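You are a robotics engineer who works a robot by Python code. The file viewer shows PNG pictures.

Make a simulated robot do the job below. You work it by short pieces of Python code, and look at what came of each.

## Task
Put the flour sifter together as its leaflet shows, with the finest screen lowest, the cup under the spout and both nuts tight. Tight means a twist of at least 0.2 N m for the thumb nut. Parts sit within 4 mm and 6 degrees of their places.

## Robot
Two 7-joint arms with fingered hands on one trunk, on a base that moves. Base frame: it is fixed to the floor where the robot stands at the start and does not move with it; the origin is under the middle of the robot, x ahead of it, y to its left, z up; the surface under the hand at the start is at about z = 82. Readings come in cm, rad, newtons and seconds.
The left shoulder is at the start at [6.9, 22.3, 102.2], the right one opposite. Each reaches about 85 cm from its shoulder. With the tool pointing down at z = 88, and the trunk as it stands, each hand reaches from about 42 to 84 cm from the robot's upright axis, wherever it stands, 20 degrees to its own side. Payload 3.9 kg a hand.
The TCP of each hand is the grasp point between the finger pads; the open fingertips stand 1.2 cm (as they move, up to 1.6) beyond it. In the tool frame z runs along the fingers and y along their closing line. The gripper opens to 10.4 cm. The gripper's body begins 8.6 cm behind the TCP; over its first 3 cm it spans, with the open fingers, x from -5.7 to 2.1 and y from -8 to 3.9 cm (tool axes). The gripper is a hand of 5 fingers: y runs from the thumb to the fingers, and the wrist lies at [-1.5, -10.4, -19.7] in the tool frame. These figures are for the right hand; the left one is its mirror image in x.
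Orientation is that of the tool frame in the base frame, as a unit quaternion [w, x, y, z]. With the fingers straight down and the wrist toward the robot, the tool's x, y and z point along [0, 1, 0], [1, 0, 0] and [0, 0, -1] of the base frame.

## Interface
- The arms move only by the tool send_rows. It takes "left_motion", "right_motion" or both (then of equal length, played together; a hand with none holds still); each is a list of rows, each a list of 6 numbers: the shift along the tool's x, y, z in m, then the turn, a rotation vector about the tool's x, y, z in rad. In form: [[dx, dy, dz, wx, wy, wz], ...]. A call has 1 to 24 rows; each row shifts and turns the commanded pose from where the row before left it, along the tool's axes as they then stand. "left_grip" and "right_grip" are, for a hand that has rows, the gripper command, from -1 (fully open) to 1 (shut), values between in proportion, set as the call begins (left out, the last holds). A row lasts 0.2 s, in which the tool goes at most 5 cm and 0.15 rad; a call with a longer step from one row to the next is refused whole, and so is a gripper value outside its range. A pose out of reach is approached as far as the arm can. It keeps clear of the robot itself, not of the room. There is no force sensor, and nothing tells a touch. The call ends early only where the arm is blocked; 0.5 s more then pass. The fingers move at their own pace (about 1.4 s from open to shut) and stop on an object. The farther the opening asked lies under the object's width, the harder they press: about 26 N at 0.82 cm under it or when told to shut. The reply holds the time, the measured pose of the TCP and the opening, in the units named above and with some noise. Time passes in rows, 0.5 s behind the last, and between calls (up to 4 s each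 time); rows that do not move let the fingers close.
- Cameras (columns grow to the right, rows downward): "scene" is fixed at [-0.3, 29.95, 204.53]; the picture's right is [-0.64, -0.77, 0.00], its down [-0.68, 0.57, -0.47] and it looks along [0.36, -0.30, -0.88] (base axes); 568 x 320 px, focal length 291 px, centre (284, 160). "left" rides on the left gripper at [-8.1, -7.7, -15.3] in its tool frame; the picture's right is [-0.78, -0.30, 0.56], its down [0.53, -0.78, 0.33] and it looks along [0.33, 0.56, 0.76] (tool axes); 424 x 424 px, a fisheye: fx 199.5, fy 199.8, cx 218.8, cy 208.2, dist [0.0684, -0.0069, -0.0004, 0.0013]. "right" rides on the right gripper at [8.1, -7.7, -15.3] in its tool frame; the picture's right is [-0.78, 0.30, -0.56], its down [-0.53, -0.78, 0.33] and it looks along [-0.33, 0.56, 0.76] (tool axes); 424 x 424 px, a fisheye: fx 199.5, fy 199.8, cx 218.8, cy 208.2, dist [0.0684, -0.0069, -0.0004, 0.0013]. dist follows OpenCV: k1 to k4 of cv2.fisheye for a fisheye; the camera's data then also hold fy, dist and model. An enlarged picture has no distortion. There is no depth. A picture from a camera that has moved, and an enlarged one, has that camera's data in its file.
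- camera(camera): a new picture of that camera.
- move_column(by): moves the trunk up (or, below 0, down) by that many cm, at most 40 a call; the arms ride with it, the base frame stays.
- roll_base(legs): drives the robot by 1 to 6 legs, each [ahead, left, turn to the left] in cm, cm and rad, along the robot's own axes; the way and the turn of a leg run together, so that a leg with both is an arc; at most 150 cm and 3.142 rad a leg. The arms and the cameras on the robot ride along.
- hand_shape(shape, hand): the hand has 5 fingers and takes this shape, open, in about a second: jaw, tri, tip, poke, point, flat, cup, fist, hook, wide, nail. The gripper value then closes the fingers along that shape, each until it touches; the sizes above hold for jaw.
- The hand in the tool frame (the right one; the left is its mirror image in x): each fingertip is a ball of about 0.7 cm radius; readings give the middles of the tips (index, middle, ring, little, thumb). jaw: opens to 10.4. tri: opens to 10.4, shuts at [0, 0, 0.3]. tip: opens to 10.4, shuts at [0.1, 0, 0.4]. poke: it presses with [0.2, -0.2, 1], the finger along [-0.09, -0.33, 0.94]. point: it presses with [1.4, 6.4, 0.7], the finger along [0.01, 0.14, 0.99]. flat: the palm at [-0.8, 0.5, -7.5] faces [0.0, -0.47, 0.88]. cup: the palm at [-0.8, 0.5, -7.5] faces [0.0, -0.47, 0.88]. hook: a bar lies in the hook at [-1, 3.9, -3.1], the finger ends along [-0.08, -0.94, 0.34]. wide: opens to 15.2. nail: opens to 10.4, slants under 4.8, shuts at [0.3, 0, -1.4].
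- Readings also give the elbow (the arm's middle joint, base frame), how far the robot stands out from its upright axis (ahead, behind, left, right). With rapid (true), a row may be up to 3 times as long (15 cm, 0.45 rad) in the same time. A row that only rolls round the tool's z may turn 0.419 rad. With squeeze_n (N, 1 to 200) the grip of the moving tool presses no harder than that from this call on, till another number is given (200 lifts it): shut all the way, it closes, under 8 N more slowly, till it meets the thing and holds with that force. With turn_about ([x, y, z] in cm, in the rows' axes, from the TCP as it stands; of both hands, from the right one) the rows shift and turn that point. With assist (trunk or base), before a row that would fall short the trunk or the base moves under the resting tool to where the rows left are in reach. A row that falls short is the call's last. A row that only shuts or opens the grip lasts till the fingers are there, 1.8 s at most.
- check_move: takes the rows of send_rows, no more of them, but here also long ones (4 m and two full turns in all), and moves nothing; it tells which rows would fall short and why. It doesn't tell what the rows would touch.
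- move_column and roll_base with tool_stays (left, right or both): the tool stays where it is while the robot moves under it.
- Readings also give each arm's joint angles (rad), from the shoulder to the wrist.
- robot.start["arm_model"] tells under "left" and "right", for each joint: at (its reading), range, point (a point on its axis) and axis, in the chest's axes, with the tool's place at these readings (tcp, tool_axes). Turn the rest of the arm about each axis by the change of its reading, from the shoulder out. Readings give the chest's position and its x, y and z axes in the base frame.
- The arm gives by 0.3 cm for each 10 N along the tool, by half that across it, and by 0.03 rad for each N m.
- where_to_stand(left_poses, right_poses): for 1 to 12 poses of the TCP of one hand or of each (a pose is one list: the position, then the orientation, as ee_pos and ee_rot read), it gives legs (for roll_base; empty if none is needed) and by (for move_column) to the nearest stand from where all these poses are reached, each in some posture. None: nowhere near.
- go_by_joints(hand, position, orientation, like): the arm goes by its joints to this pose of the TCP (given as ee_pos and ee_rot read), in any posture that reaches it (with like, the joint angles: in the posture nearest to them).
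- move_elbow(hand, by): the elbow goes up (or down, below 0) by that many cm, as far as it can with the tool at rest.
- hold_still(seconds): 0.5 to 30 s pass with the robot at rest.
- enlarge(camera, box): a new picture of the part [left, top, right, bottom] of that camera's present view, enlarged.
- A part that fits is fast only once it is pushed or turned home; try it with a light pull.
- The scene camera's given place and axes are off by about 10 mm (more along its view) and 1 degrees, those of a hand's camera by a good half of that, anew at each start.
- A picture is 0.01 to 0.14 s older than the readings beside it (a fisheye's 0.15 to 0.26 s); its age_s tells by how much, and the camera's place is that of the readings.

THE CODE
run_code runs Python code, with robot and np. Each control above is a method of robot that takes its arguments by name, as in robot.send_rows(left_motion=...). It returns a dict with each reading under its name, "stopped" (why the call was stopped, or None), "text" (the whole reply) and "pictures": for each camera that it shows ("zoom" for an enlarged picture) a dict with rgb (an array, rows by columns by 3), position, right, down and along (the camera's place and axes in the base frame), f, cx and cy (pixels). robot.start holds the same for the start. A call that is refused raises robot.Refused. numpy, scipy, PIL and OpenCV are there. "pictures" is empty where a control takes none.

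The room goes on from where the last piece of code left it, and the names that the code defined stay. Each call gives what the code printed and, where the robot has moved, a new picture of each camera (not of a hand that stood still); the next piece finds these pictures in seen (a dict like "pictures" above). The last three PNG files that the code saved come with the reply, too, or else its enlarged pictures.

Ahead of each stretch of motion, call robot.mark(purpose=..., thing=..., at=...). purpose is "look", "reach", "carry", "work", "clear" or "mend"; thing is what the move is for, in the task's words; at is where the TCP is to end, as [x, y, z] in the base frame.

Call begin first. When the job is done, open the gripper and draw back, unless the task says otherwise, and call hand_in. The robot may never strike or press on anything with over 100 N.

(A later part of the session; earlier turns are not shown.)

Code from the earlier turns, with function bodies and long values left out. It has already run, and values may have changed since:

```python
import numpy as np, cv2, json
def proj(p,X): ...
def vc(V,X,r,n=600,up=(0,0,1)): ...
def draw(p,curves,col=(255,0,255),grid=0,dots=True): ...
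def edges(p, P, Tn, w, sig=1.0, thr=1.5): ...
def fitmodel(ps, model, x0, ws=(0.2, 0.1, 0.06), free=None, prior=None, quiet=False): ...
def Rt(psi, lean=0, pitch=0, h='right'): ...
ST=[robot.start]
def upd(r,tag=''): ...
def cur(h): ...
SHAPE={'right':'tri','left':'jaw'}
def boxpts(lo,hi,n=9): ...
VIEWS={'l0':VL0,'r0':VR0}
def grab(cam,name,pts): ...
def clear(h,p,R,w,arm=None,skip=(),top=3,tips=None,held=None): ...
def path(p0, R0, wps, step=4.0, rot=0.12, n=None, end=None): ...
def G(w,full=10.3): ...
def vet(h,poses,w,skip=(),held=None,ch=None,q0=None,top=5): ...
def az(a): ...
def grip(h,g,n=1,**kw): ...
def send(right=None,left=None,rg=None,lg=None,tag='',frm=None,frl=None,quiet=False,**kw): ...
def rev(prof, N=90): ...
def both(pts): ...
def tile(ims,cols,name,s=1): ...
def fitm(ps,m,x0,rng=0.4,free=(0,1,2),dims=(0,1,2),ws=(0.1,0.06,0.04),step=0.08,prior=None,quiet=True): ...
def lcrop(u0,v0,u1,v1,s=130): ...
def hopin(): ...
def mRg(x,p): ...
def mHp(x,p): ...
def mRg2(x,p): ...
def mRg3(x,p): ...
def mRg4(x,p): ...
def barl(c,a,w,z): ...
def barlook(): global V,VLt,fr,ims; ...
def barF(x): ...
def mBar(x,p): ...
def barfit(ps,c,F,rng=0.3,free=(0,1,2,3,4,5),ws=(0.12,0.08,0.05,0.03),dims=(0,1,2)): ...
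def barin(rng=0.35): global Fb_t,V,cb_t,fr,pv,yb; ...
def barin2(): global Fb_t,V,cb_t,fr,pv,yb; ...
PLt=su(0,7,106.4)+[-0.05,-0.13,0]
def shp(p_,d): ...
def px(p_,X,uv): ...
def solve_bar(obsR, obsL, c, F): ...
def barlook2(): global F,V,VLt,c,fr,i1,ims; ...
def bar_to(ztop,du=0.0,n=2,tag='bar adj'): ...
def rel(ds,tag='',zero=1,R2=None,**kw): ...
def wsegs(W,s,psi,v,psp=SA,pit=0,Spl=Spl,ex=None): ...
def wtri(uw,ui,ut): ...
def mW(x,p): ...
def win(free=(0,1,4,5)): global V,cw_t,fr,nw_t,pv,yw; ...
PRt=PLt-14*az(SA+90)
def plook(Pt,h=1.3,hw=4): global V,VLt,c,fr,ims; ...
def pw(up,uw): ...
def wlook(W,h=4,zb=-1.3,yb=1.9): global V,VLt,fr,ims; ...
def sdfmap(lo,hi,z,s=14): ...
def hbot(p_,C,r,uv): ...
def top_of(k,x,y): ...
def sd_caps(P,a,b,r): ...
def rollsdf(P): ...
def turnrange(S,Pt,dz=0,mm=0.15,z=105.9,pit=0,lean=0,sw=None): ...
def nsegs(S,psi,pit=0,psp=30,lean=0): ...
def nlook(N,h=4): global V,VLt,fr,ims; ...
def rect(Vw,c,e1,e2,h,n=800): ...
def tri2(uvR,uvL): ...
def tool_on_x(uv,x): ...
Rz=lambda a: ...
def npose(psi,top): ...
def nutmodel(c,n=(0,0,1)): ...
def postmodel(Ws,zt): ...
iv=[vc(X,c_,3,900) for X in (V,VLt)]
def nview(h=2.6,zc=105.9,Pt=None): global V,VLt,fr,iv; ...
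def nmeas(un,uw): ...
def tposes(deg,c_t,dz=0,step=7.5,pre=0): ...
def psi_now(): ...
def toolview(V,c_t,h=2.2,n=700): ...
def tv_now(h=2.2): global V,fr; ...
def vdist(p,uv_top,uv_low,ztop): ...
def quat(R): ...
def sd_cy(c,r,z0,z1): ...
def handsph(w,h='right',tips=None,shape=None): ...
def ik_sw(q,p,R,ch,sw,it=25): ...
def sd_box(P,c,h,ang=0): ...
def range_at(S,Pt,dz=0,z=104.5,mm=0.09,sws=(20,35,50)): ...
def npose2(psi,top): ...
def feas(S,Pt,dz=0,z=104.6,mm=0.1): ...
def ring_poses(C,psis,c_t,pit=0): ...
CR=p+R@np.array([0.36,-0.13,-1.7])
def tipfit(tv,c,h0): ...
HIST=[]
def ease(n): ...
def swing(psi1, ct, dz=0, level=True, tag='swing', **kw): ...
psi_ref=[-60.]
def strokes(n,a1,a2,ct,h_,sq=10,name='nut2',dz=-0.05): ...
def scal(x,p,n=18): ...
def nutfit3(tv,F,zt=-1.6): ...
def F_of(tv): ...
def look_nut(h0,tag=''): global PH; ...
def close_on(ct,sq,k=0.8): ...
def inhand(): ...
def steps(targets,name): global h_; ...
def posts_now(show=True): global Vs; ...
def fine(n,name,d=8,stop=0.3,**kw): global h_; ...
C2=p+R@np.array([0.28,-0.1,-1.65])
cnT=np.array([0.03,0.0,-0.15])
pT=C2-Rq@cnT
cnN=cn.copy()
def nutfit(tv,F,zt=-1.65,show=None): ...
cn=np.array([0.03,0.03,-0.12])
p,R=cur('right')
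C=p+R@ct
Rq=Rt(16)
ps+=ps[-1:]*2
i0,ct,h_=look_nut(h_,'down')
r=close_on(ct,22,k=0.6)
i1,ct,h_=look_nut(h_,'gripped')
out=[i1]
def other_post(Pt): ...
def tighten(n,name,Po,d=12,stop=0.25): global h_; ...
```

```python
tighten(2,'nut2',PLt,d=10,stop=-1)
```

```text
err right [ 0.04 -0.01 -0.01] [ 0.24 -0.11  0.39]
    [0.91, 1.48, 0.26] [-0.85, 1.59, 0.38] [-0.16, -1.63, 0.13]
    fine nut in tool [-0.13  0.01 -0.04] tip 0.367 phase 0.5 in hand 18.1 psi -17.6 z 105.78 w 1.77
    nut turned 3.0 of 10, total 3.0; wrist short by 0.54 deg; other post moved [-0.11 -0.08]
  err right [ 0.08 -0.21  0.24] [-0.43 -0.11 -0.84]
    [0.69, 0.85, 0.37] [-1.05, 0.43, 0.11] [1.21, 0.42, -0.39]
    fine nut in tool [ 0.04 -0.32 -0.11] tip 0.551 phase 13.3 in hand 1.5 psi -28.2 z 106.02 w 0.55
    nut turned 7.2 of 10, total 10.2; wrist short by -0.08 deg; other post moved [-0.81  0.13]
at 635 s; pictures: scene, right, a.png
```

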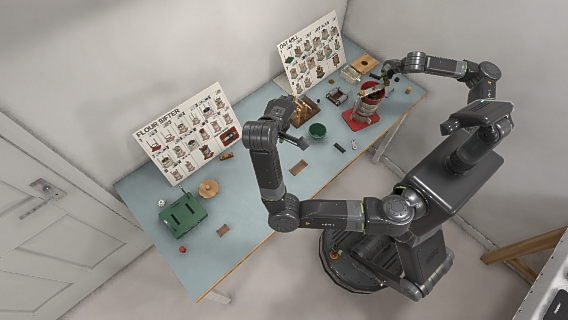

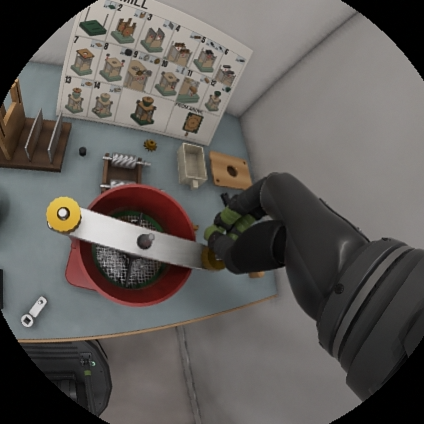

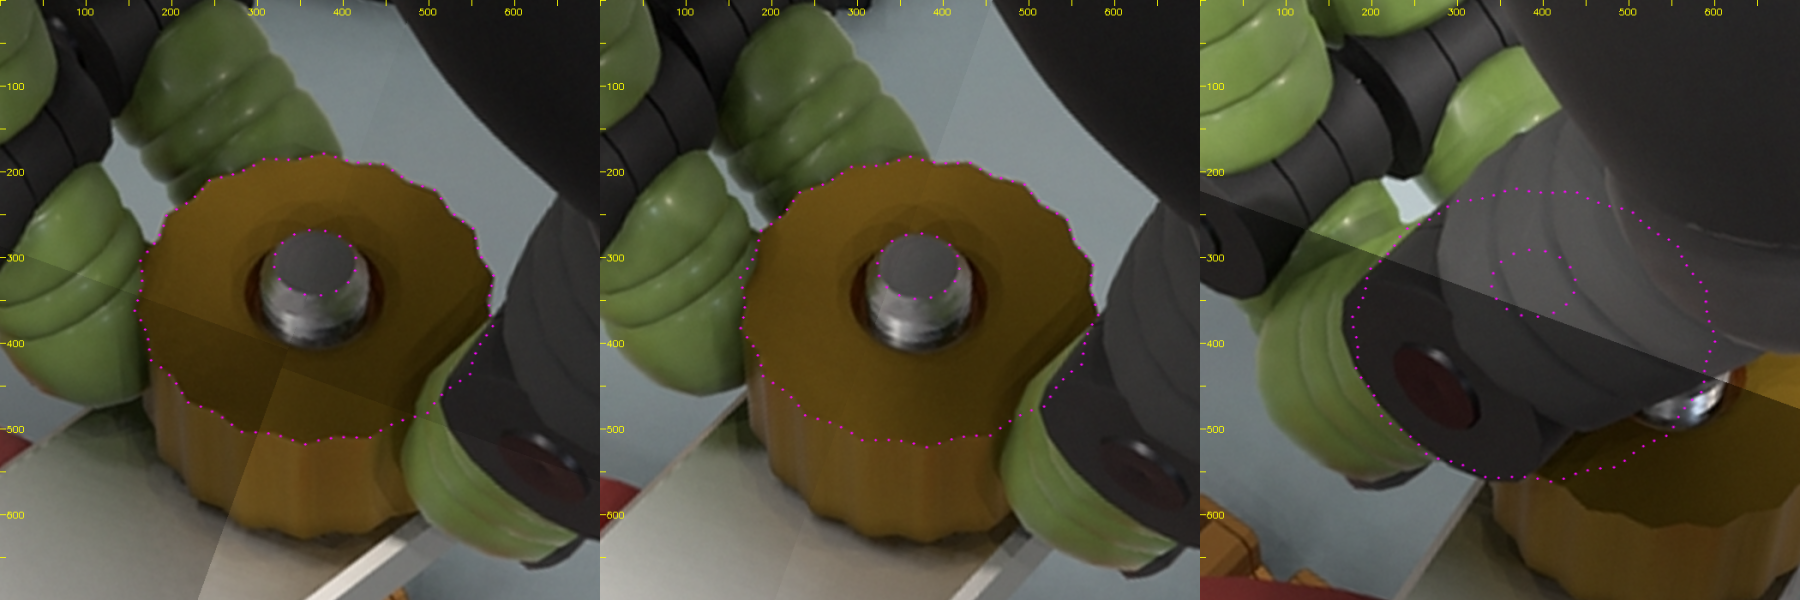

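```python
robot.mark(purpose='mend',thing='flour sifter',at=[float(x) for x in cur('right')[0]])
cc=np.array([43.5,-62.5,94.]); pts=boxpts(cc-[11,13,12.2],cc+[11,13,13],5)
VLt=grab('left','l49',pts); Vs=grab('scene','s49',pts); V=grab('right','r49',pts)
ims=[vc(VLt,cc,16,900),vc(Vs,cc,16,900)]; tile([draw(i,[PLt[None],PRt[None]],grid=50) for i in ims],2,'a.png')
ims2=[vc(VLt,PRt-[0,0,0.5],5,900),vc(Vs,PRt-[0,0,0.5],7,900)]; tile([draw(i,[PRt[None]],grid=50) for i in ims2],2,'b.png')
print(ST[0]['text'])
```

```text
time: 634.6
left_ee_pos: [39.4, -6.39, 131.92]
left_ee_rot: [0.167, 0.952, 0.253, 0.043]
left_width: 10.35
left_shape: jaw
left_fingertips: [[-0.59, 5.79, 0.25], [1.14, 5.93, 0.45], [2.81, 6.0, 0.06], [4.29, 5.69, -1.89], [0.04, -5.89, 0.1]]
left_joint angles: [1.379, 0.833, -0.159, 1.553, 1.763, -1.883, -0.253]
left_elbow: [20.89, 10.22, 118.94]
right_ee_pos: [43.14, -69.47, 106.02]
right_ee_rot: [0.003, 0.859, 0.512, 0.002]
right_width: 0.55
right_shape: tri
right_fingertips: [[0.69, 0.85, 0.37], [-1.05, 0.43, 0.11], [-2.52, -0.51, -6.62], [-3.69, -0.55, -7.07], [1.21, 0.42, -0.39]]
right_joint angles: [1.405, 1.164, -1.213, 2.079, 0.958, -1.625, 1.309]
right_elbow: [12.79, -87.59, 119.84]
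right joints allow a turn about the tool's z of: [1.92, -3.84]
trunk travel left (down, up): [-33.0, 6.1]
robot x, y, heading: [-2.49, -36.32, 0.001]
stands out: [50.3, 34.7, 53.3, 58.9]
chest position: [-5.18, -36.09, 121.68]
chest axes: [[0.9999, -0.0034, -0.0169], [0.0034, 1.0, -0.0002], [0.0169, 0.0001, 0.9999]]
at 635 s; pictures: a.png, b.png
```

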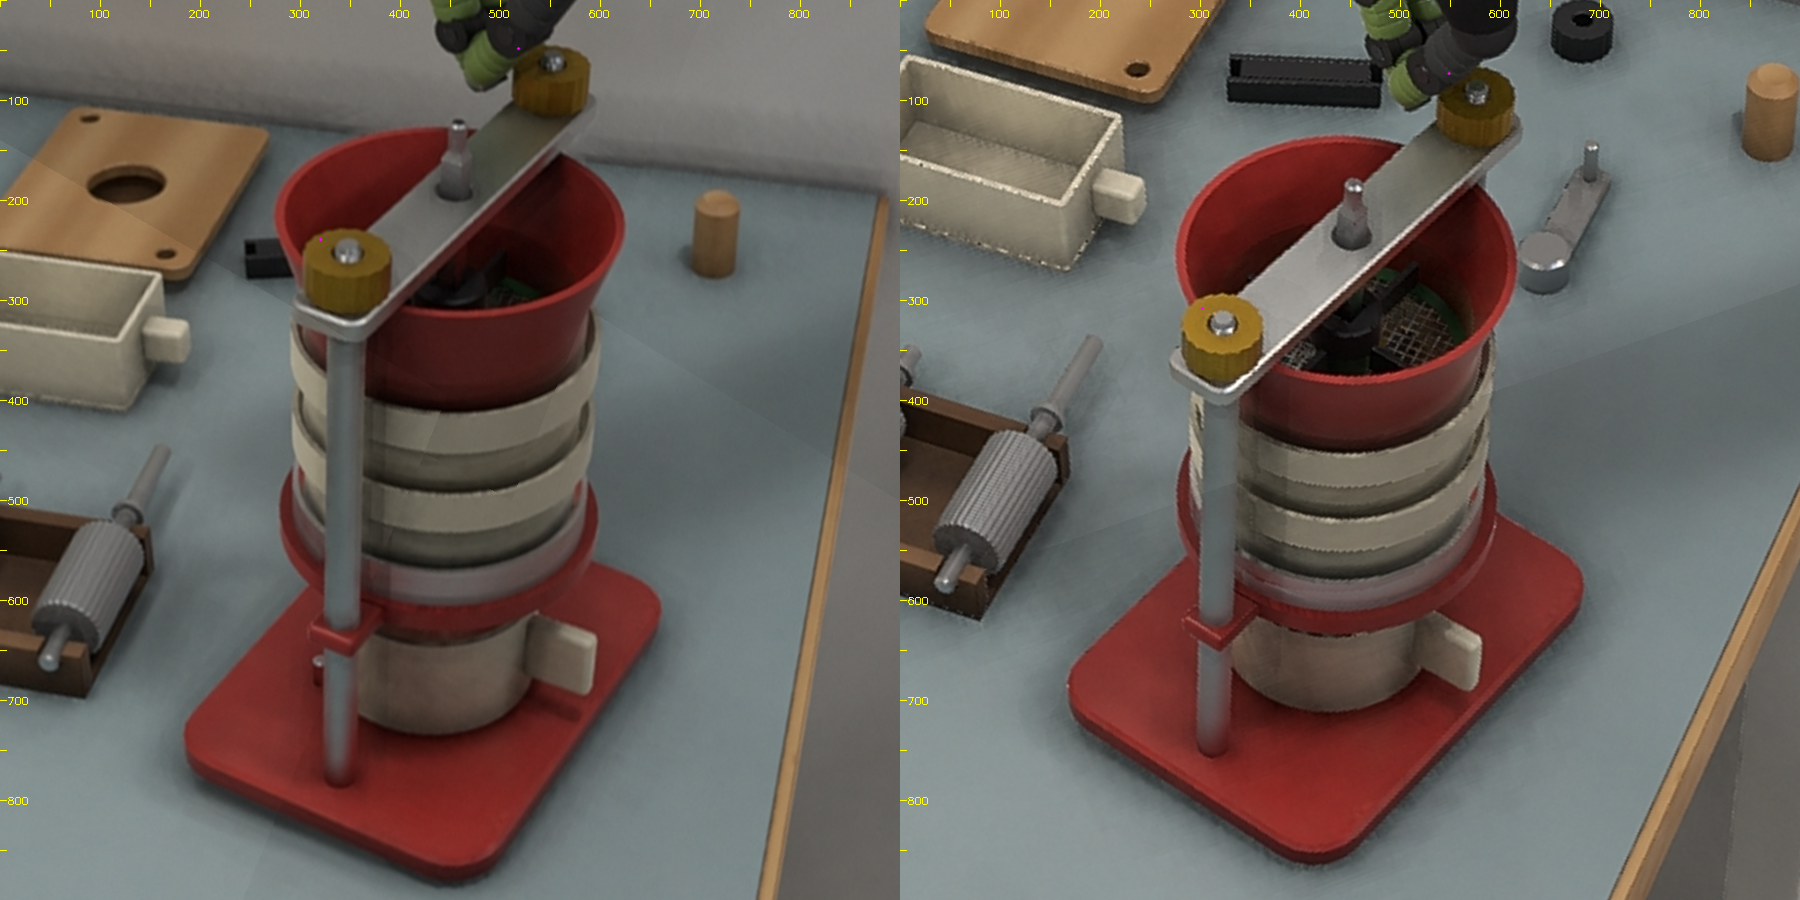

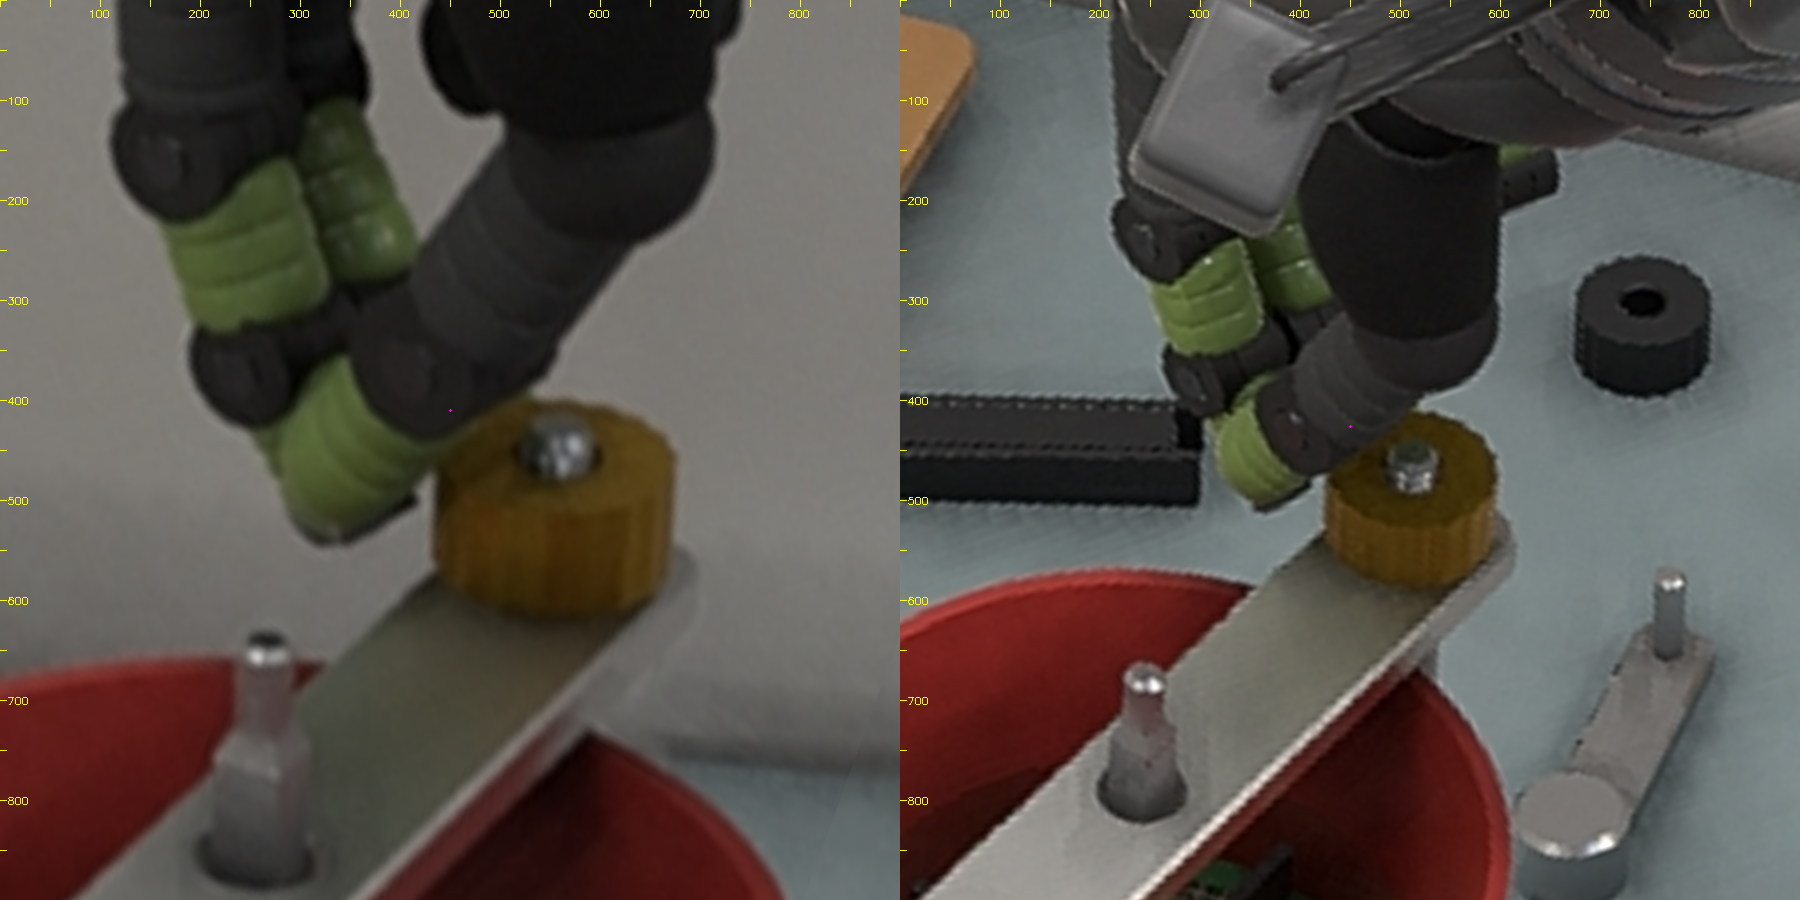

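```python
a=vc(VIEWS['s47'],cc,16,900); b=vc(Vs,cc,16,900)
ga=cv2.cvtColor(a['rgb'],cv2.COLOR_RGB2GRAY); gb=cv2.cvtColor(b['rgb'],cv2.COLOR_RGB2GRAY)
tile([draw(a,[],grid=50),np.stack([ga,gb,gb],-1)],2,'a.png')
```

```text
at 635 s; pictures: a.png
```

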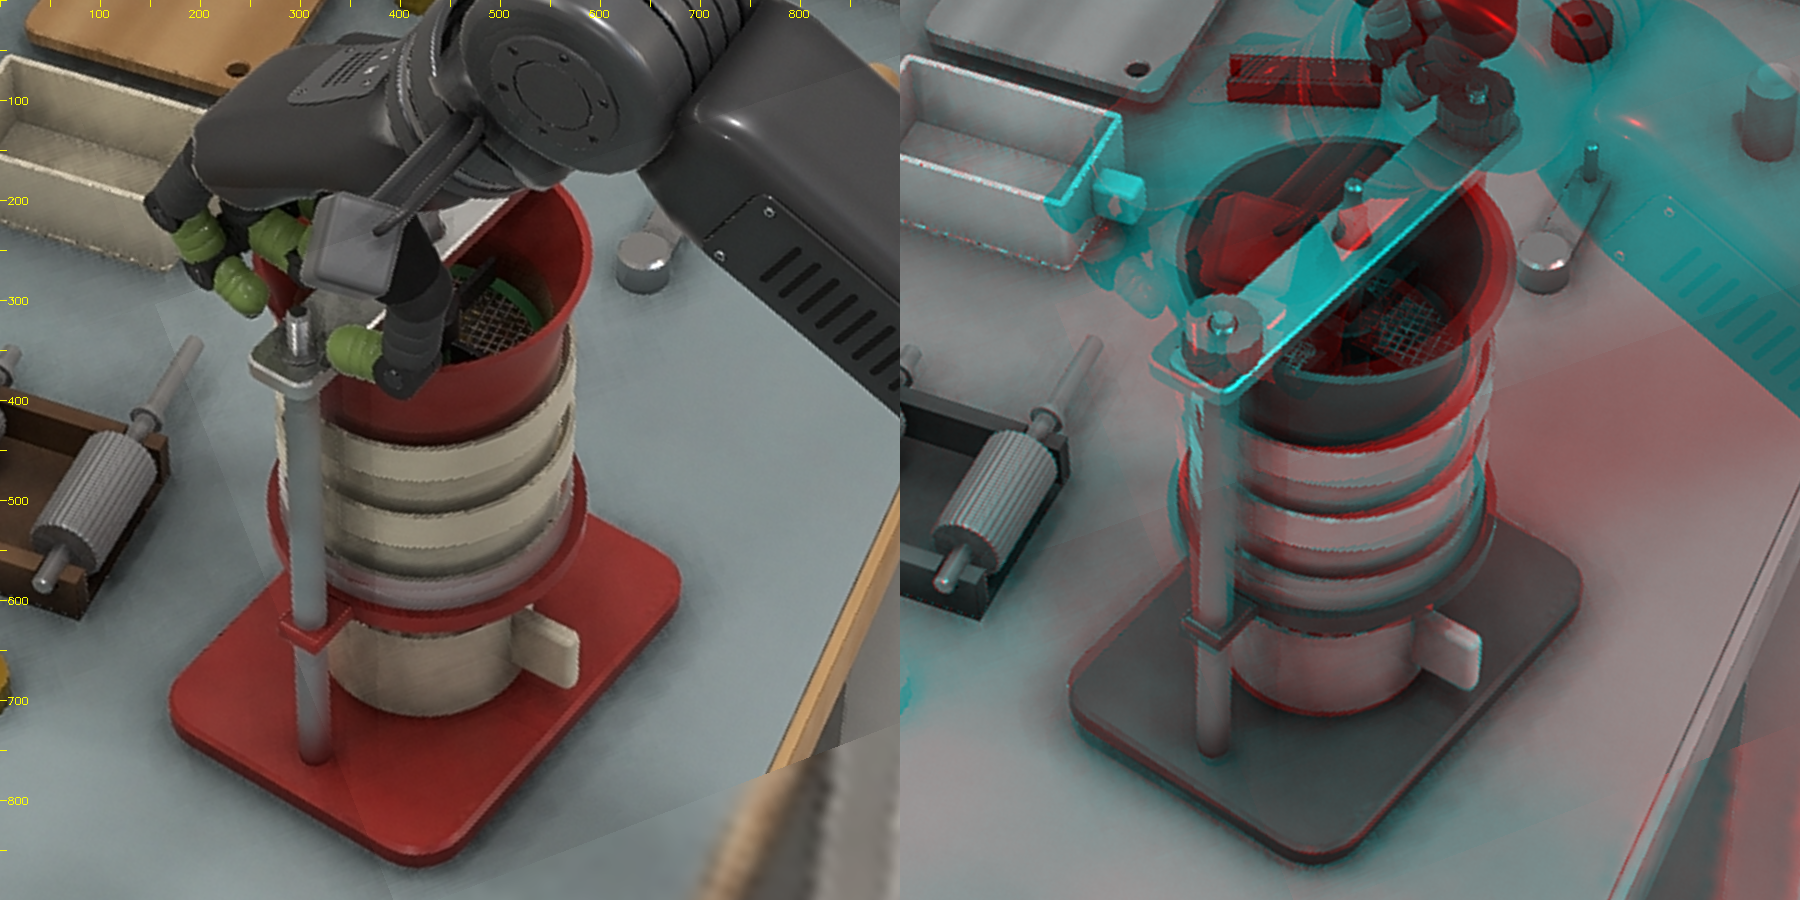

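```python
d=az(-15)
r=rel([d*s for s in (0.1,0.25,0.4,0.55,0.7,0.85,1.0,1.15,1.3,1.5)]+[d*1.65+[0,0,0.3],d*1.7+[0,0,1.0],d*1.6+[0,0,2.0],d*1.3+[0,0,2.9],d*1.0+[0,0,3.3]],'ease off',zero=2)
Vs=grab('scene','s50',pts); VLt=grab('left','l50',pts); b=vc(Vs,cc,16,900); gb=cv2.cvtColor(b['rgb'],cv2.COLOR_RGB2GRAY)
tile([draw(b,[],grid=50),np.stack([ga,gb,gb],-1)],2,'a.png')
```

```text
t 638.3 stopped None base [-2.5, -36.31, 0.001] chest [-5.46, -36.12, 122.37]
  right [43.83, -69.69, 109.23] [0.002, 0.858, 0.514, -0.001] w 0.0 q [1.5, 1.14, -1.24, 2.02, 1.01, -1.65, 1.27] elb [13.61, -87.65, 121.62] sw 80
  err right [-0.28  0.04 -0.09] [-0.08  0.35  0.25]
[[0.2, 0.95, 0.46], [-1.04, -0.91, -0.41], [-2.52, -0.51, -6.62], [-3.69, -0.55, -7.07], [0.67, 0.36, -0.21]]
at 638 s; pictures: scene, right, a.png
```

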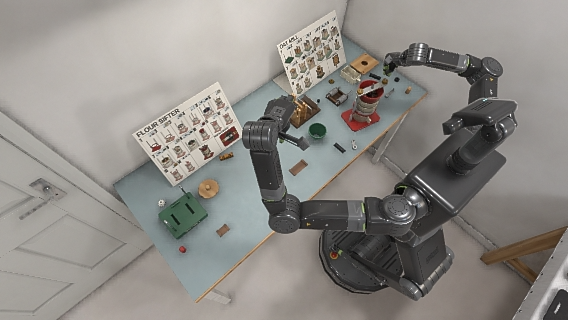

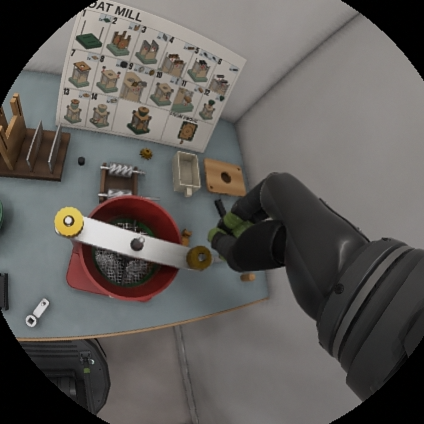

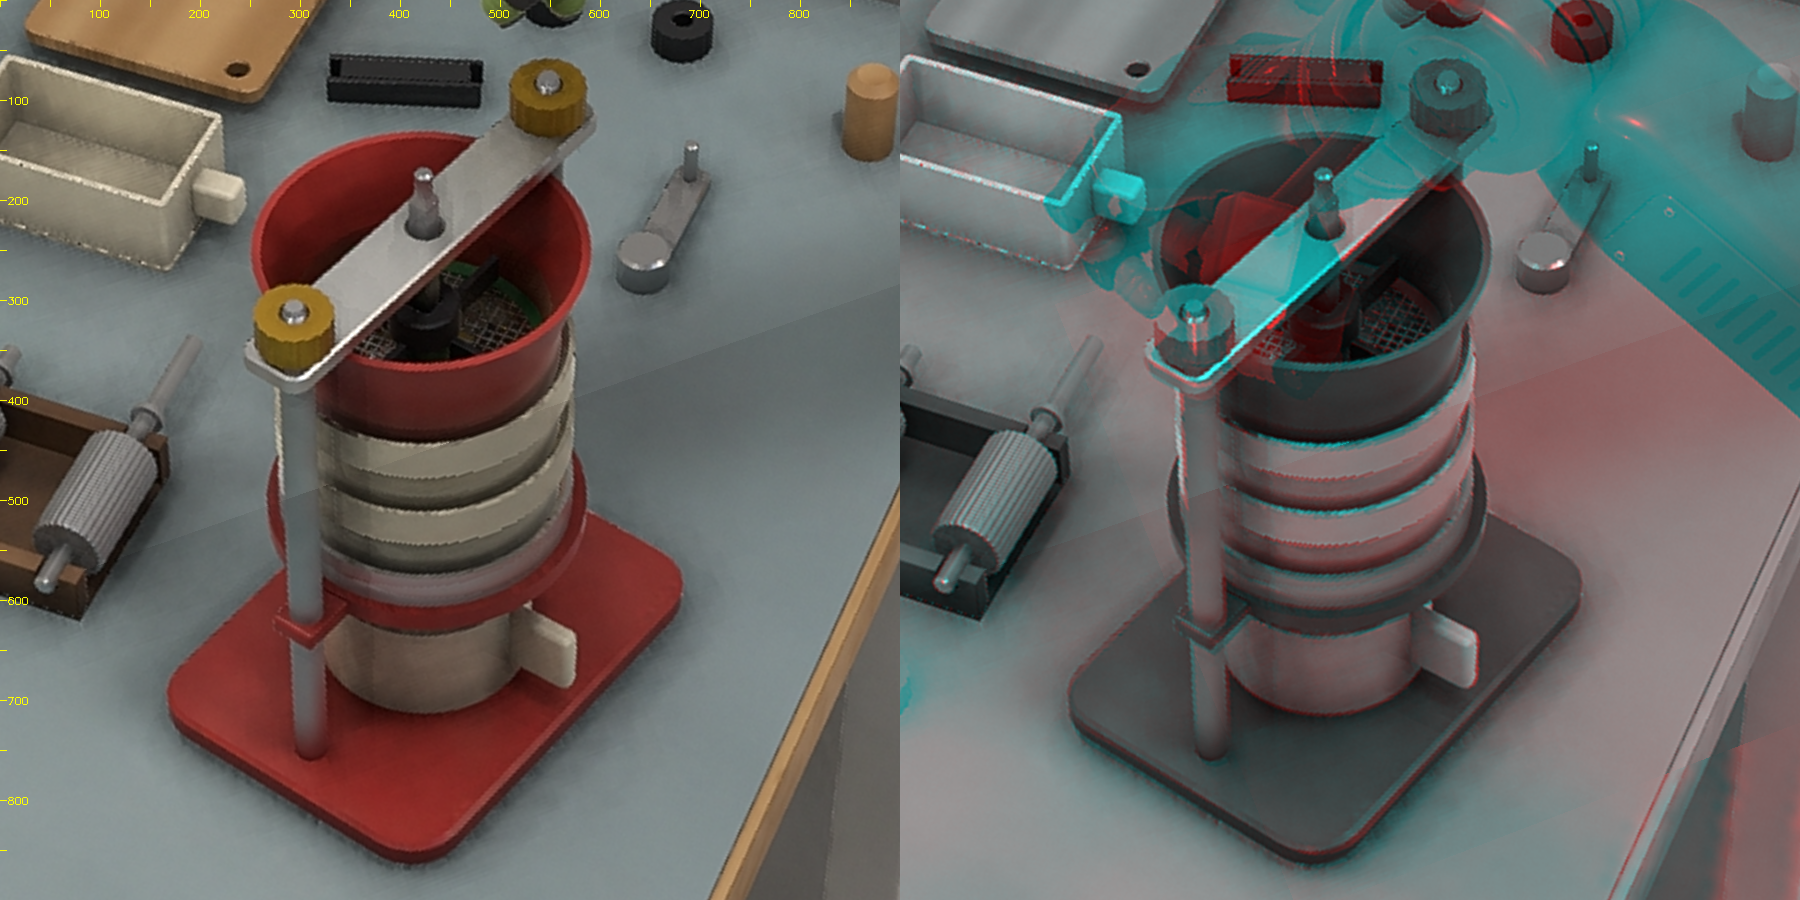

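```python
def nut_world(Pt,z=106.0,rng=0.8):
    Vv=grab('right','tmp2',boxpts(Pt-[2.5,2.5,1.5],Pt+[2.5,2.5,0.5],3)); a=vc(Vv,np.r_[Pt[:2],z],2.4,700)
    x0=fitm([a],rev([(0.515,0),(1.295,0)],N=400),np.r_[Pt[:2],z],rng=rng,free=(0,1),dims=(0,1),step=0.05,ws=(0.08,0.05))[:3]; best=None
    for ph in np.radians(np.arange(0,20,2.0)):
        P,T=scal(np.r_[x0,ph],a)[0]; m,n,ok=edges(a,P,T,0.05); e=np.einsum('ij,ij->i',proj(a,P)-m,n)[ok]; s=np.mean(np.minimum(abs(e-np.median(e)),3))
        if best is None or s<best[0]: best=(s,ph)
    x=fitmodel([a],scal,np.r_[x0,best[1]],ws=(0.05,0.035,0.03),quiet=True); h=tipfit(a,x[:3],0.35)
    print(np.round(a['position']+(x[:3]-a['position'])*1.0127,2),'phase %.1f'%(np.degrees(x[3])%20),'tip %.3f'%h); return draw(a,[scal(x,a)[0][0][::4]]),a['position']+(x[:3]-a['position'])*1.0127
i0,NR=nut_world(PRt); i1,NL=nut_world(PLt); tile([i0,i1],2,'a.png')
SHAPE['right']='nail'; cn=cnN.copy(); p,R=cur('right'); CL=np.array([NL[0],NL[1],105.93])
(pg,Rg),=ring_poses(CL,[95],cn)
ps=path(p,R,[(np.r_[(p[:2]+pg[:2])/2+[0.5,0],110.0],Rt(35)),(pg+[0,0,3.6],Rt(88)),(pg+[0,0,1.8],Rg)],step=2.5); q=vet('right',ps+[(pg,Rg)],3.4,top=6,skip=('postL','nutL'))
for a in (100,90,79,70,60,-30,-50,-65):
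    (pp,RR),=ring_poses(CL,[a],cn); print(a,clear('right',pp,RR,3.6,None,skip=('table','postL','nutL','bar','hopper'),top=1))
```

```text
[ 42.92 -69.45 106.13] phase 18.7 tip 0.387
[ 45.83 -55.93 106.27] phase 17.5 tip 0.286
  rows 21 margin 0.39 (row 0 j6) dq 0.14 q [1.35, 0.78, -1.15, 1.4, 1.93, -1.48, -1.06] sw 73 elb [22.0, -80.0, 118.0] [(0.2, 'bar', 'thumb', 20), (1.1, 'hopper', 'thumb', 20), (1.3, 'shaft', 'thumb', 20), (3.5, 'postR', 'thumb', 0), (4.8, 'sp1', 'thumb', 20), (5.5, 'ring1', 'thumb', 20)]
100 [(1.5, 'shaft', 'thumb')]
90 [(1.0, 'shaft', 'thumb')]
79 [(0.6, 'shaft', 'thumb')]
70 [(0.7, 'shaft', 'thumb')]
60 [(1.1, 'shaft', 'thumb')]
-30 [(0.7, 'shaft', 'little')]
-50 [(0.7, 'shaft', 'little')]
-65 [(1.1, 'shaft', 'ring')]
at 638 s; pictures: a.png
```

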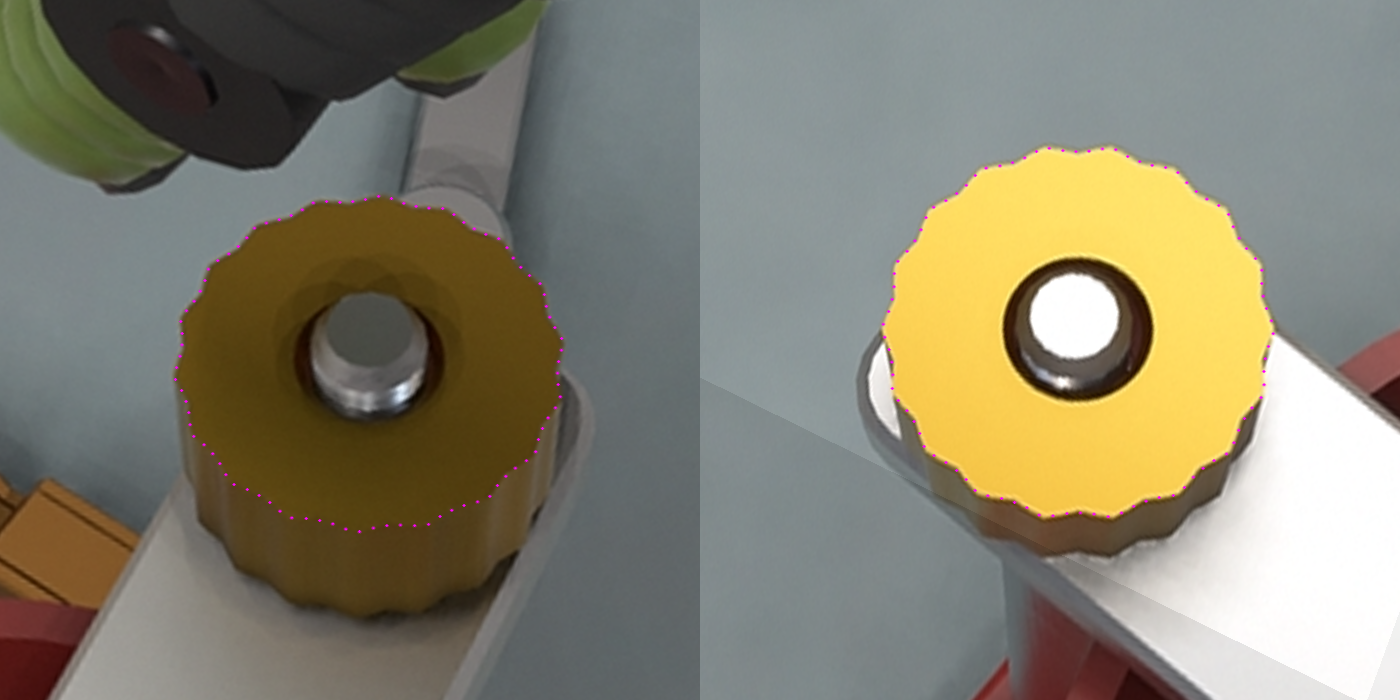

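```python
robot.mark(purpose='reach',thing='thumb nut',at=[float(x) for x in pg])
r=upd(robot.hand_shape(shape='nail',hand='right'),'nail')
p,R=cur('right'); ps=path(p,R,[(np.r_[(p[:2]+pg[:2])/2+[0.5,0],110.0],Rt(35)),(pg+[0,0,3.8],Rt(88)),(pg+[0,0,2.0],Rg)],step=2.5); ps+=ps[-1:]*2; print(len(ps))
r=send(right=ps,rg=G(3.4),tag='to nut1'); psi_ref[0]=95; print(r['right_fingertips'])
cn=cnN+[0,0,2.0]; i0,ct,h_=look_nut(0.35,'hover'); cn=cnN.copy(); tile([i0],1,'a.png')
```

```text
22
t 643.8 stopped None base [-2.49, -36.32, 0.001] chest [-5.25, -36.1, 122.26]
  right [46.21, -55.46, 106.39] [-0.001, -0.045, 0.999, 0.003] w 3.44 q [1.39, 0.77, -1.12, 1.4, 1.94, -1.52, -1.03] elb [22.61, -80.12, 118.28] sw 71
  err right [0.08 0.26 0.16] [0.34 0.13 0.16]
[[0.18, 2.4, -1.45], [-0.91, -0.47, -4.79], [-2.59, -0.69, -5.51], [-3.61, -0.75, -6.23], [0.13, -2.53, -1.55]]
    hover nut in tool [ 0.34 -0.24  0.43] tip 0.329 phase 17.5 in hand 2.4 psi 95.1 z 106.39 w 3.44
at 644 s; pictures: scene, right, a.png
```

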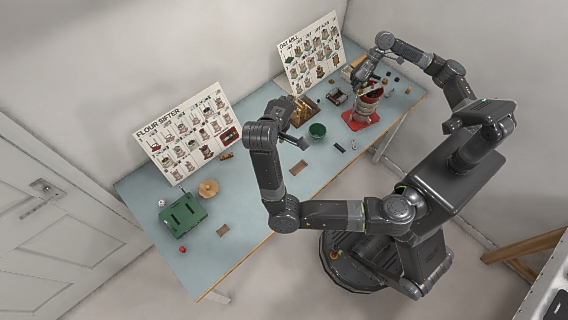

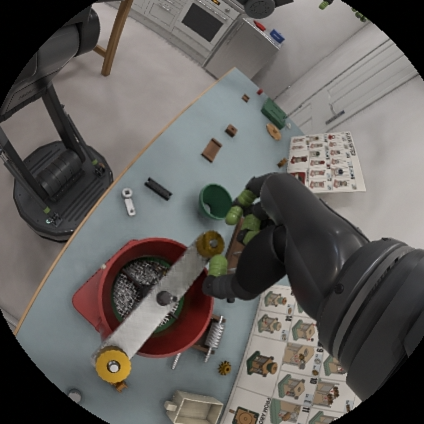

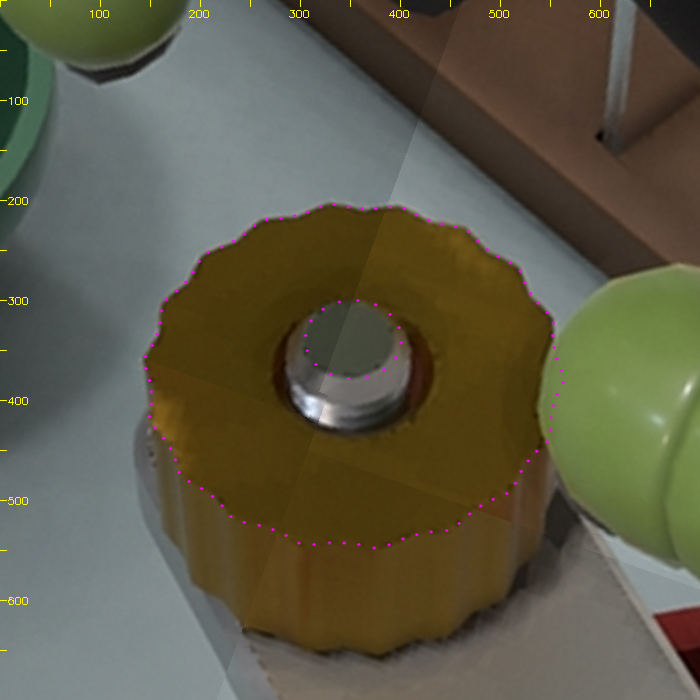

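```python
p,R=cur('right'); d=R@(ct-np.array([0.32,-0.19,-1.64]))
r=rel([d*[1,1,0.35],d*[1,1,0.75],d],'nut1 down',zero=2); i0,ct,h_=look_nut(h_,'down')
robot.mark(purpose='work',thing='thumb nut',at=[float(x) for x in cur('right')[0]])
if np.linalg.norm((ct-cn)[:2])<0.3:
    r=grip('right',1,squeeze_n=8)
    r=rel([[0,0,0.3],[0,0,0.6],[0,0,0.9]],'nut1 raise',zero=2); i1,ct,h_=look_nut(-0.5,'raised'); tile([i0,i1],2,'a.png')
```

```text
t 644.9 stopped None base [-2.49, -36.32, 0.001] chest [-5.23, -36.15, 121.44]
  right [46.19, -55.64, 104.19] [-0.001, -0.044, 0.999, 0.002] w 3.44 q [1.36, 0.78, -1.12, 1.41, 1.93, -1.5, -1.04] elb [22.73, -80.19, 116.75] sw 71
  err right [ 0.   -0.14 -0.13] [-0.11 -0.   -0.11]
[[0.18, 2.4, -1.45], [-0.91, -0.47, -4.79], [-2.59, -0.69, -5.51], [-3.61, -0.75, -6.23], [0.13, -2.53, -1.55]]
    down nut in tool [ 0.27 -0.16 -1.83] tip 0.323 phase 17.7 in hand 2.7 psi 95.0 z 104.19 w 3.44
grip t 646.3 None w 2.18 [[0.32, 1.68, -1.48], [-0.96, -0.42, -5.34], [-2.37, -0.64, -6.08], [-3.62, -0.64, -6.62], [0.3, -2.02, -1.51]]
t 647.4 stopped None base [-2.49, -36.32, 0.001] chest [-5.22, -36.16, 121.44]
  right [46.27, -55.69, 104.95] [-0.001, -0.044, 0.999, 0.002] w 2.02 q [1.37, 0.77, -1.12, 1.4, 1.93, -1.52, -1.03] elb [23.02, -80.13, 117.02] sw 71
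  err right [ 0.06 -0.06 -0.17] [0. 0. 0.]
[[0.25, 1.73, -1.35], [-0.78, -0.2, -5.84], [-2.55, -0.47, -6.67], [-3.68, -0.6, -7.1], [0.16, -1.91, -1.51]]
    raised nut in tool [ 0.44 -0.14 -1.81] tip -0.310 phase 16.6 in hand 1.5 psi 95.1 z 104.95 w 2.02
at 647 s; pictures: scene, right, a.png
```

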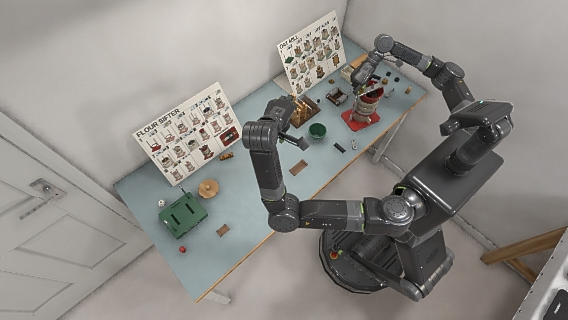

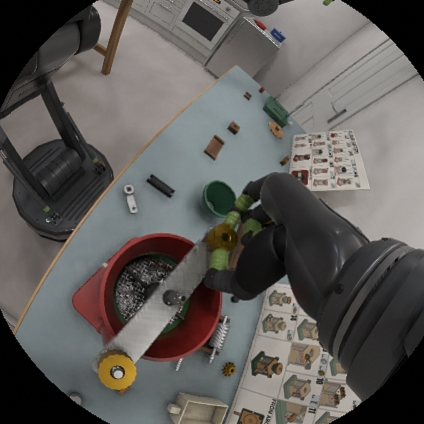

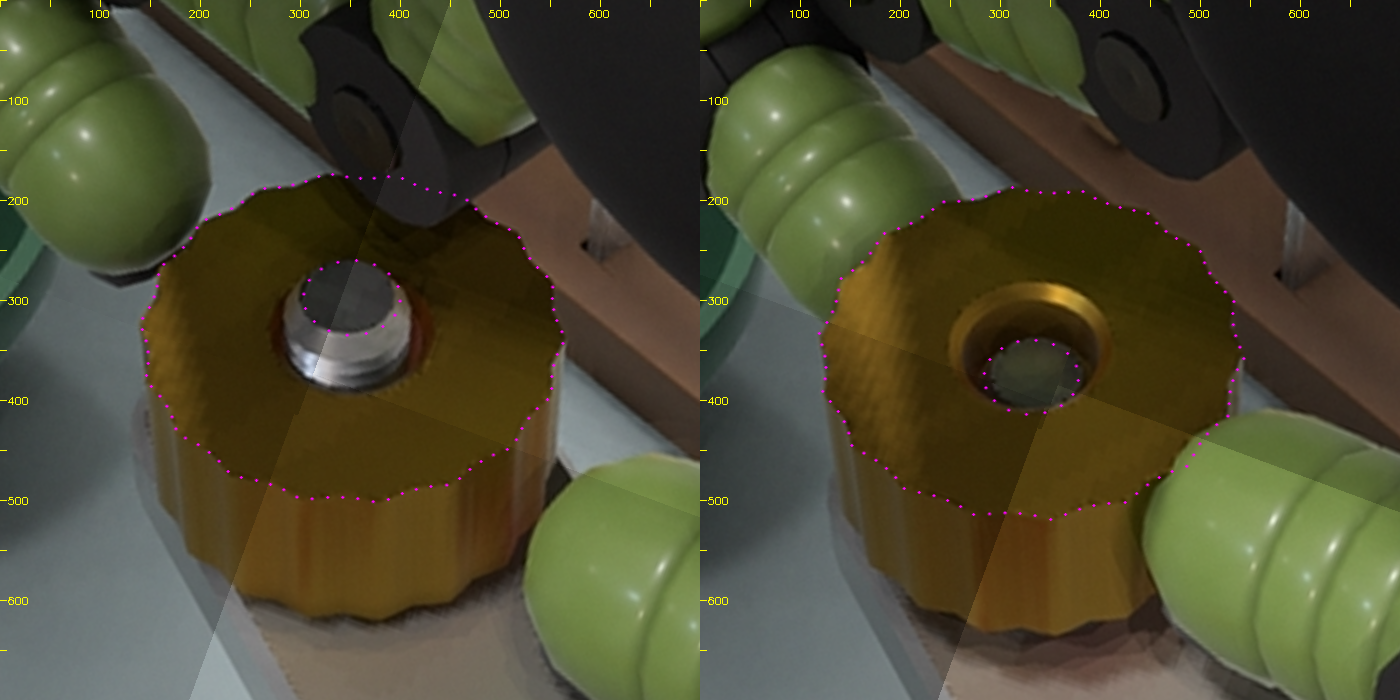

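```python
import inspect
print(cur('right'), psi_ref, h_, cn)
```

```text
(array([ 46.27, -55.69, 104.95]), array([[-0.99612578, -0.0879131 , -0.00217413],
       [-0.0879211 ,  0.99611977,  0.00390823],
       [ 0.00182211,  0.00408424, -0.99999   ]])) [95] -0.3097306178787136 [ 0.32 -0.19 -1.7 ]
at 647 s; pictures: none, as the robot has not moved
```

```python
i_,ct,hh=look_nut(h_,'check')
C=np.array([45.83,-55.93,106.6])
V,VLt,fr2=both(boxpts(C-[2.5,2.5,2.5],C+[2.5,2.5,1.5],3))
a=vc(V,C,2.4,700); b=vc(VLt,C,2.4,700)
tile([cv2.resize(i_,(700,700)),draw(a,[],grid=50),draw(b,[],grid=50)],3,'a.png')
```

```text
    check nut in tool [ 0.45 -0.14 -1.81] tip -0.291 phase 16.7 in hand 1.6 psi 95.1 z 104.95 w 2.02
at 647 s; pictures: a.png
```

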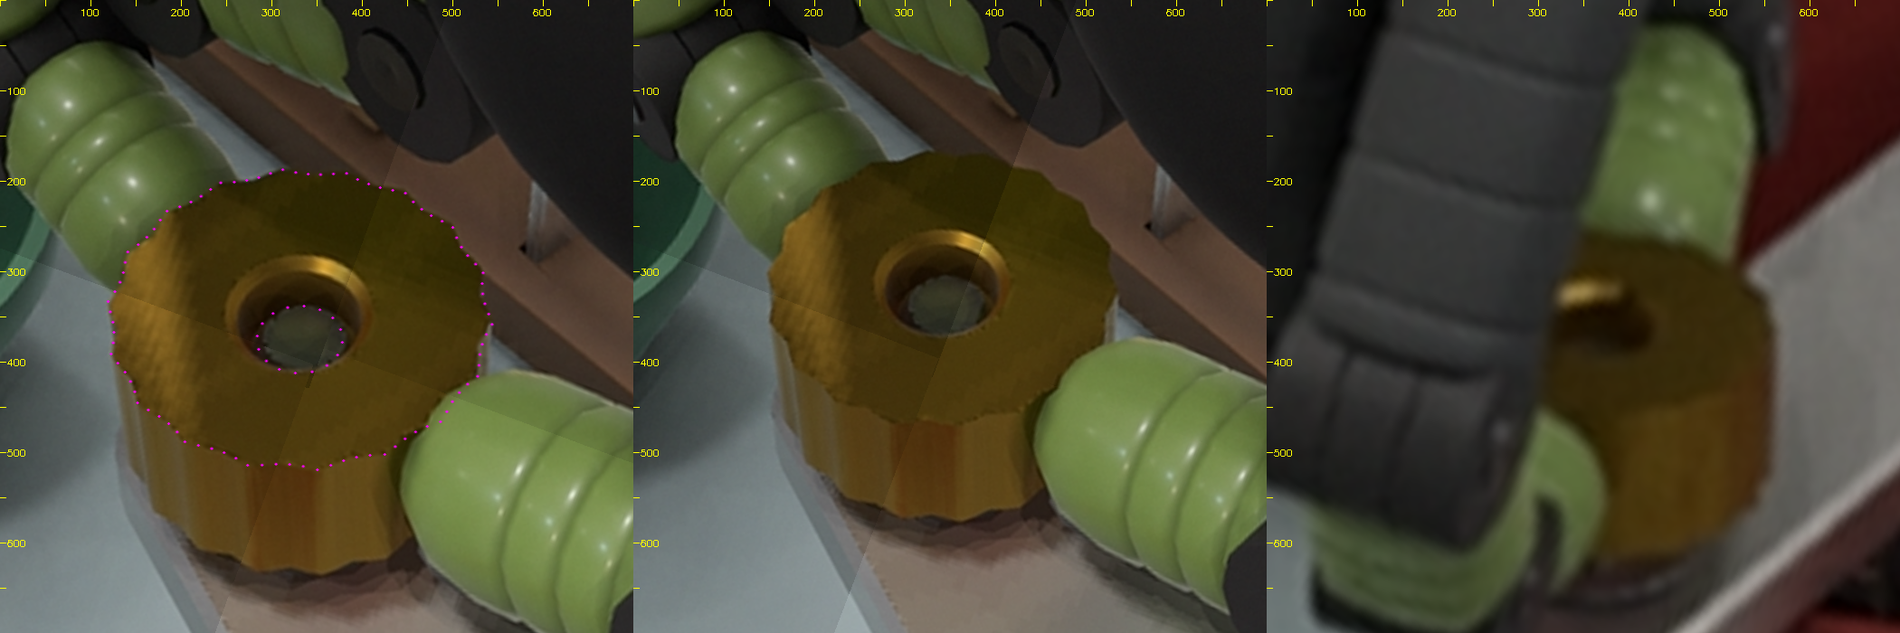

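```python
robot.mark(purpose='work',thing='thumb nut',at=[46.1,-56.2,104.5])
c1=np.array([0.44,-0.14,-1.8])
p,R=cur('right')
ps=[(p+[0,0,0.1],R)]+tposes(60,c1,dz=-0.62,step=5,pre=0.2); ps+=ps[-1:]*2
r=send(right=ps,frm=(p,R),tag='nut1 start thread'); psi_ref[0]-=60
i_,ct,h_=look_nut(-0.05,'start')
i2,ct,h2=look_nut(0.12,'start b')
tile([i_,i2],2,'a.png')
```

```text
t 650.9 stopped None base [-2.49, -36.31, 0.001] chest [-5.25, -35.99, 121.57]
  right [46.21, -56.15, 104.58] [-0.001, 0.46, 0.888, 0.002] w 2.02 q [1.36, 0.99, -1.19, 1.89, 1.35, -1.16, 0.27] elb [17.92, -84.83, 117.98] sw 78
  err right [-0.01 -0.    0.05] [0.04 0.13 0.19]
    start nut in tool [ 0.33  0.   -1.63] tip 0.085 phase 18.6 in hand 3.4 psi 35.1 z 104.58 w 2.02
    start b nut in tool [ 0.33  0.   -1.63] tip 0.085 phase 18.6 in hand 3.4 psi 35.1 z 104.58 w 2.02
at 651 s; pictures: scene, right, a.png
```

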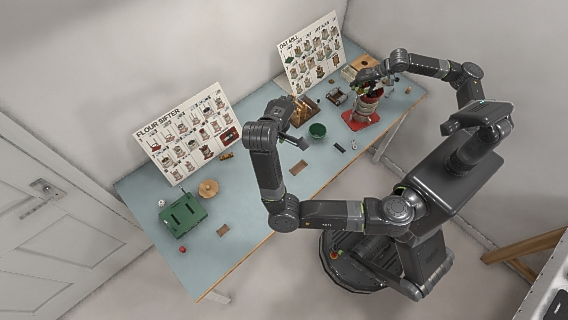

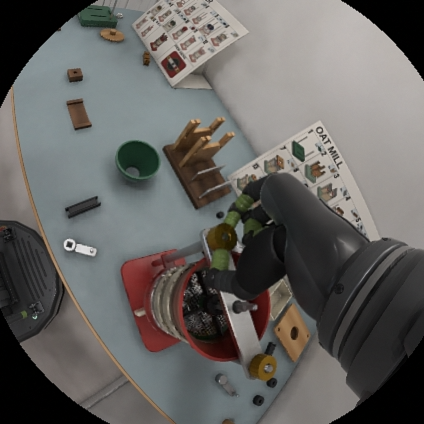

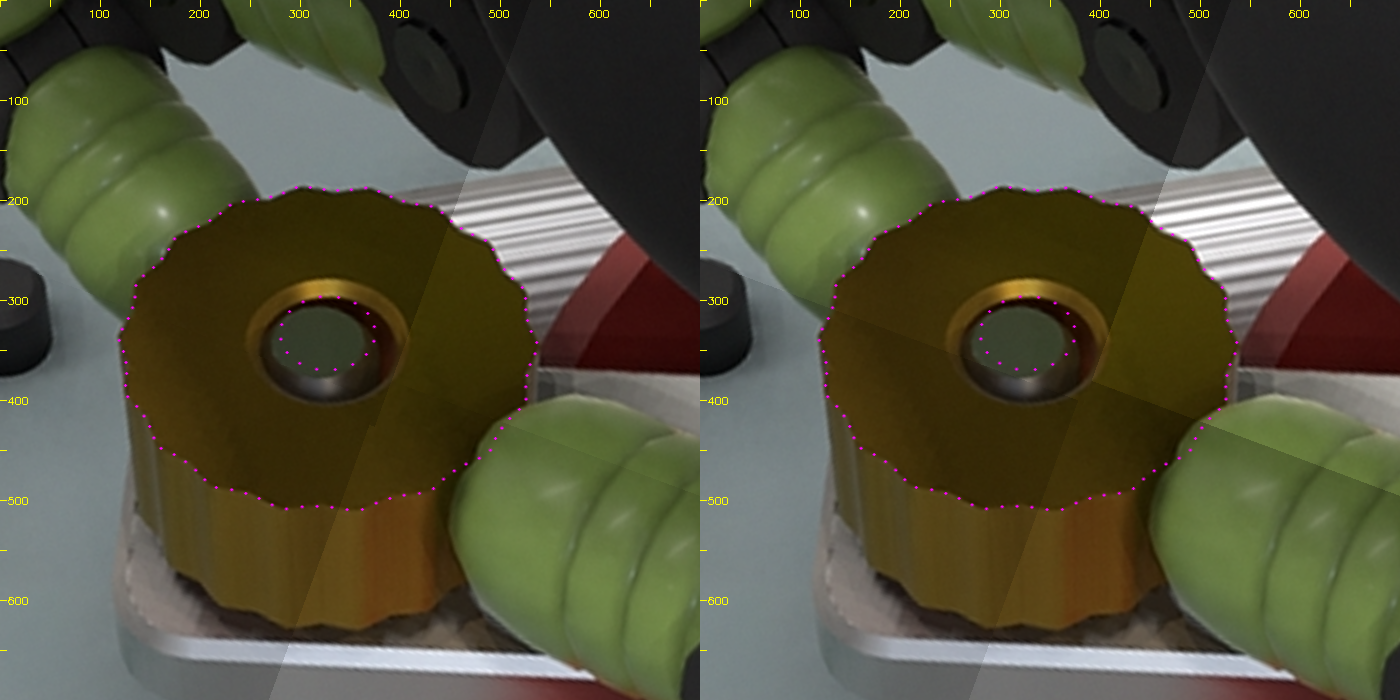

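```python
print(len(out),list(VIEWS.keys()))
for h in HIST: print(h[0],h[1],np.round(h[2],2),round(h[3],3),round(h[4],1),round(h[5],1))
CR=np.array([42.92,-69.45,106.0]); CL=np.array([45.83,-55.93,106.3])
V=grab('right','tmp',np.vstack([boxpts(CR-[2.5,2.5,2.5],CR+[2.5,2.5,1.5],3),boxpts(CL-[2.5,2.5,2.5],CL+[2.5,2.5,1.5],3)]))
tile([draw(vc(V,CR,1.8,900),[],grid=50),draw(vc(V,CL,1.8,900),[],grid=50)],2,'a.png')
tile([cv2.resize(i,(600,600)) for i in out[:6]],3,'b.png')
```

```text
5 ['l0', 'r0', 'r1', 'l1', 's1', 'r2', 'l2', 'tmp', 'r3', 'r4', 'l3', 's2', 'tmpl', 'r5', 'l5', 'r6', 'r7', 'r8', 'l8', 'l10', 'r10', 'r11', 'tmps', 'r_top', 'r12', 'r13', 'r14', 'r15', 'r16', 'l16', 'r17', 'r18', 'r19', 'l20', 's3', 'l21', 'r22', 'r23', 'l23', 'r24', 'l24', 'r25', 'r26', 'r27', 'r28', 'r29', 'r30', 'r31', 'r32', 'r33', 'r34', 'r35', 'r36', 'r37', 'r38', 'r39', 'r40', 'r41', 'l41', 's41', 'r42', 'r43', 'r44', 'l44', 'r45', 'l45', 'l46', 'r46', 'r47', 's47', 'l47', 'r48', 'l48', 'tmpb', 'tmpa', 'tmp2', 'l49', 's49', 'r49', 's50', 'l50']
Traceback (most recent call last):
  File "code415", line 2, in <module>
    for h in HIST: print(h[0],h[1],np.round(h[2],2),round(h[3],3),round(h[4],1),round(h[5],1))
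                                                                        ~^^^
IndexError: tuple index out of range
at 651 s; pictures: none, as the robot has not moved
```

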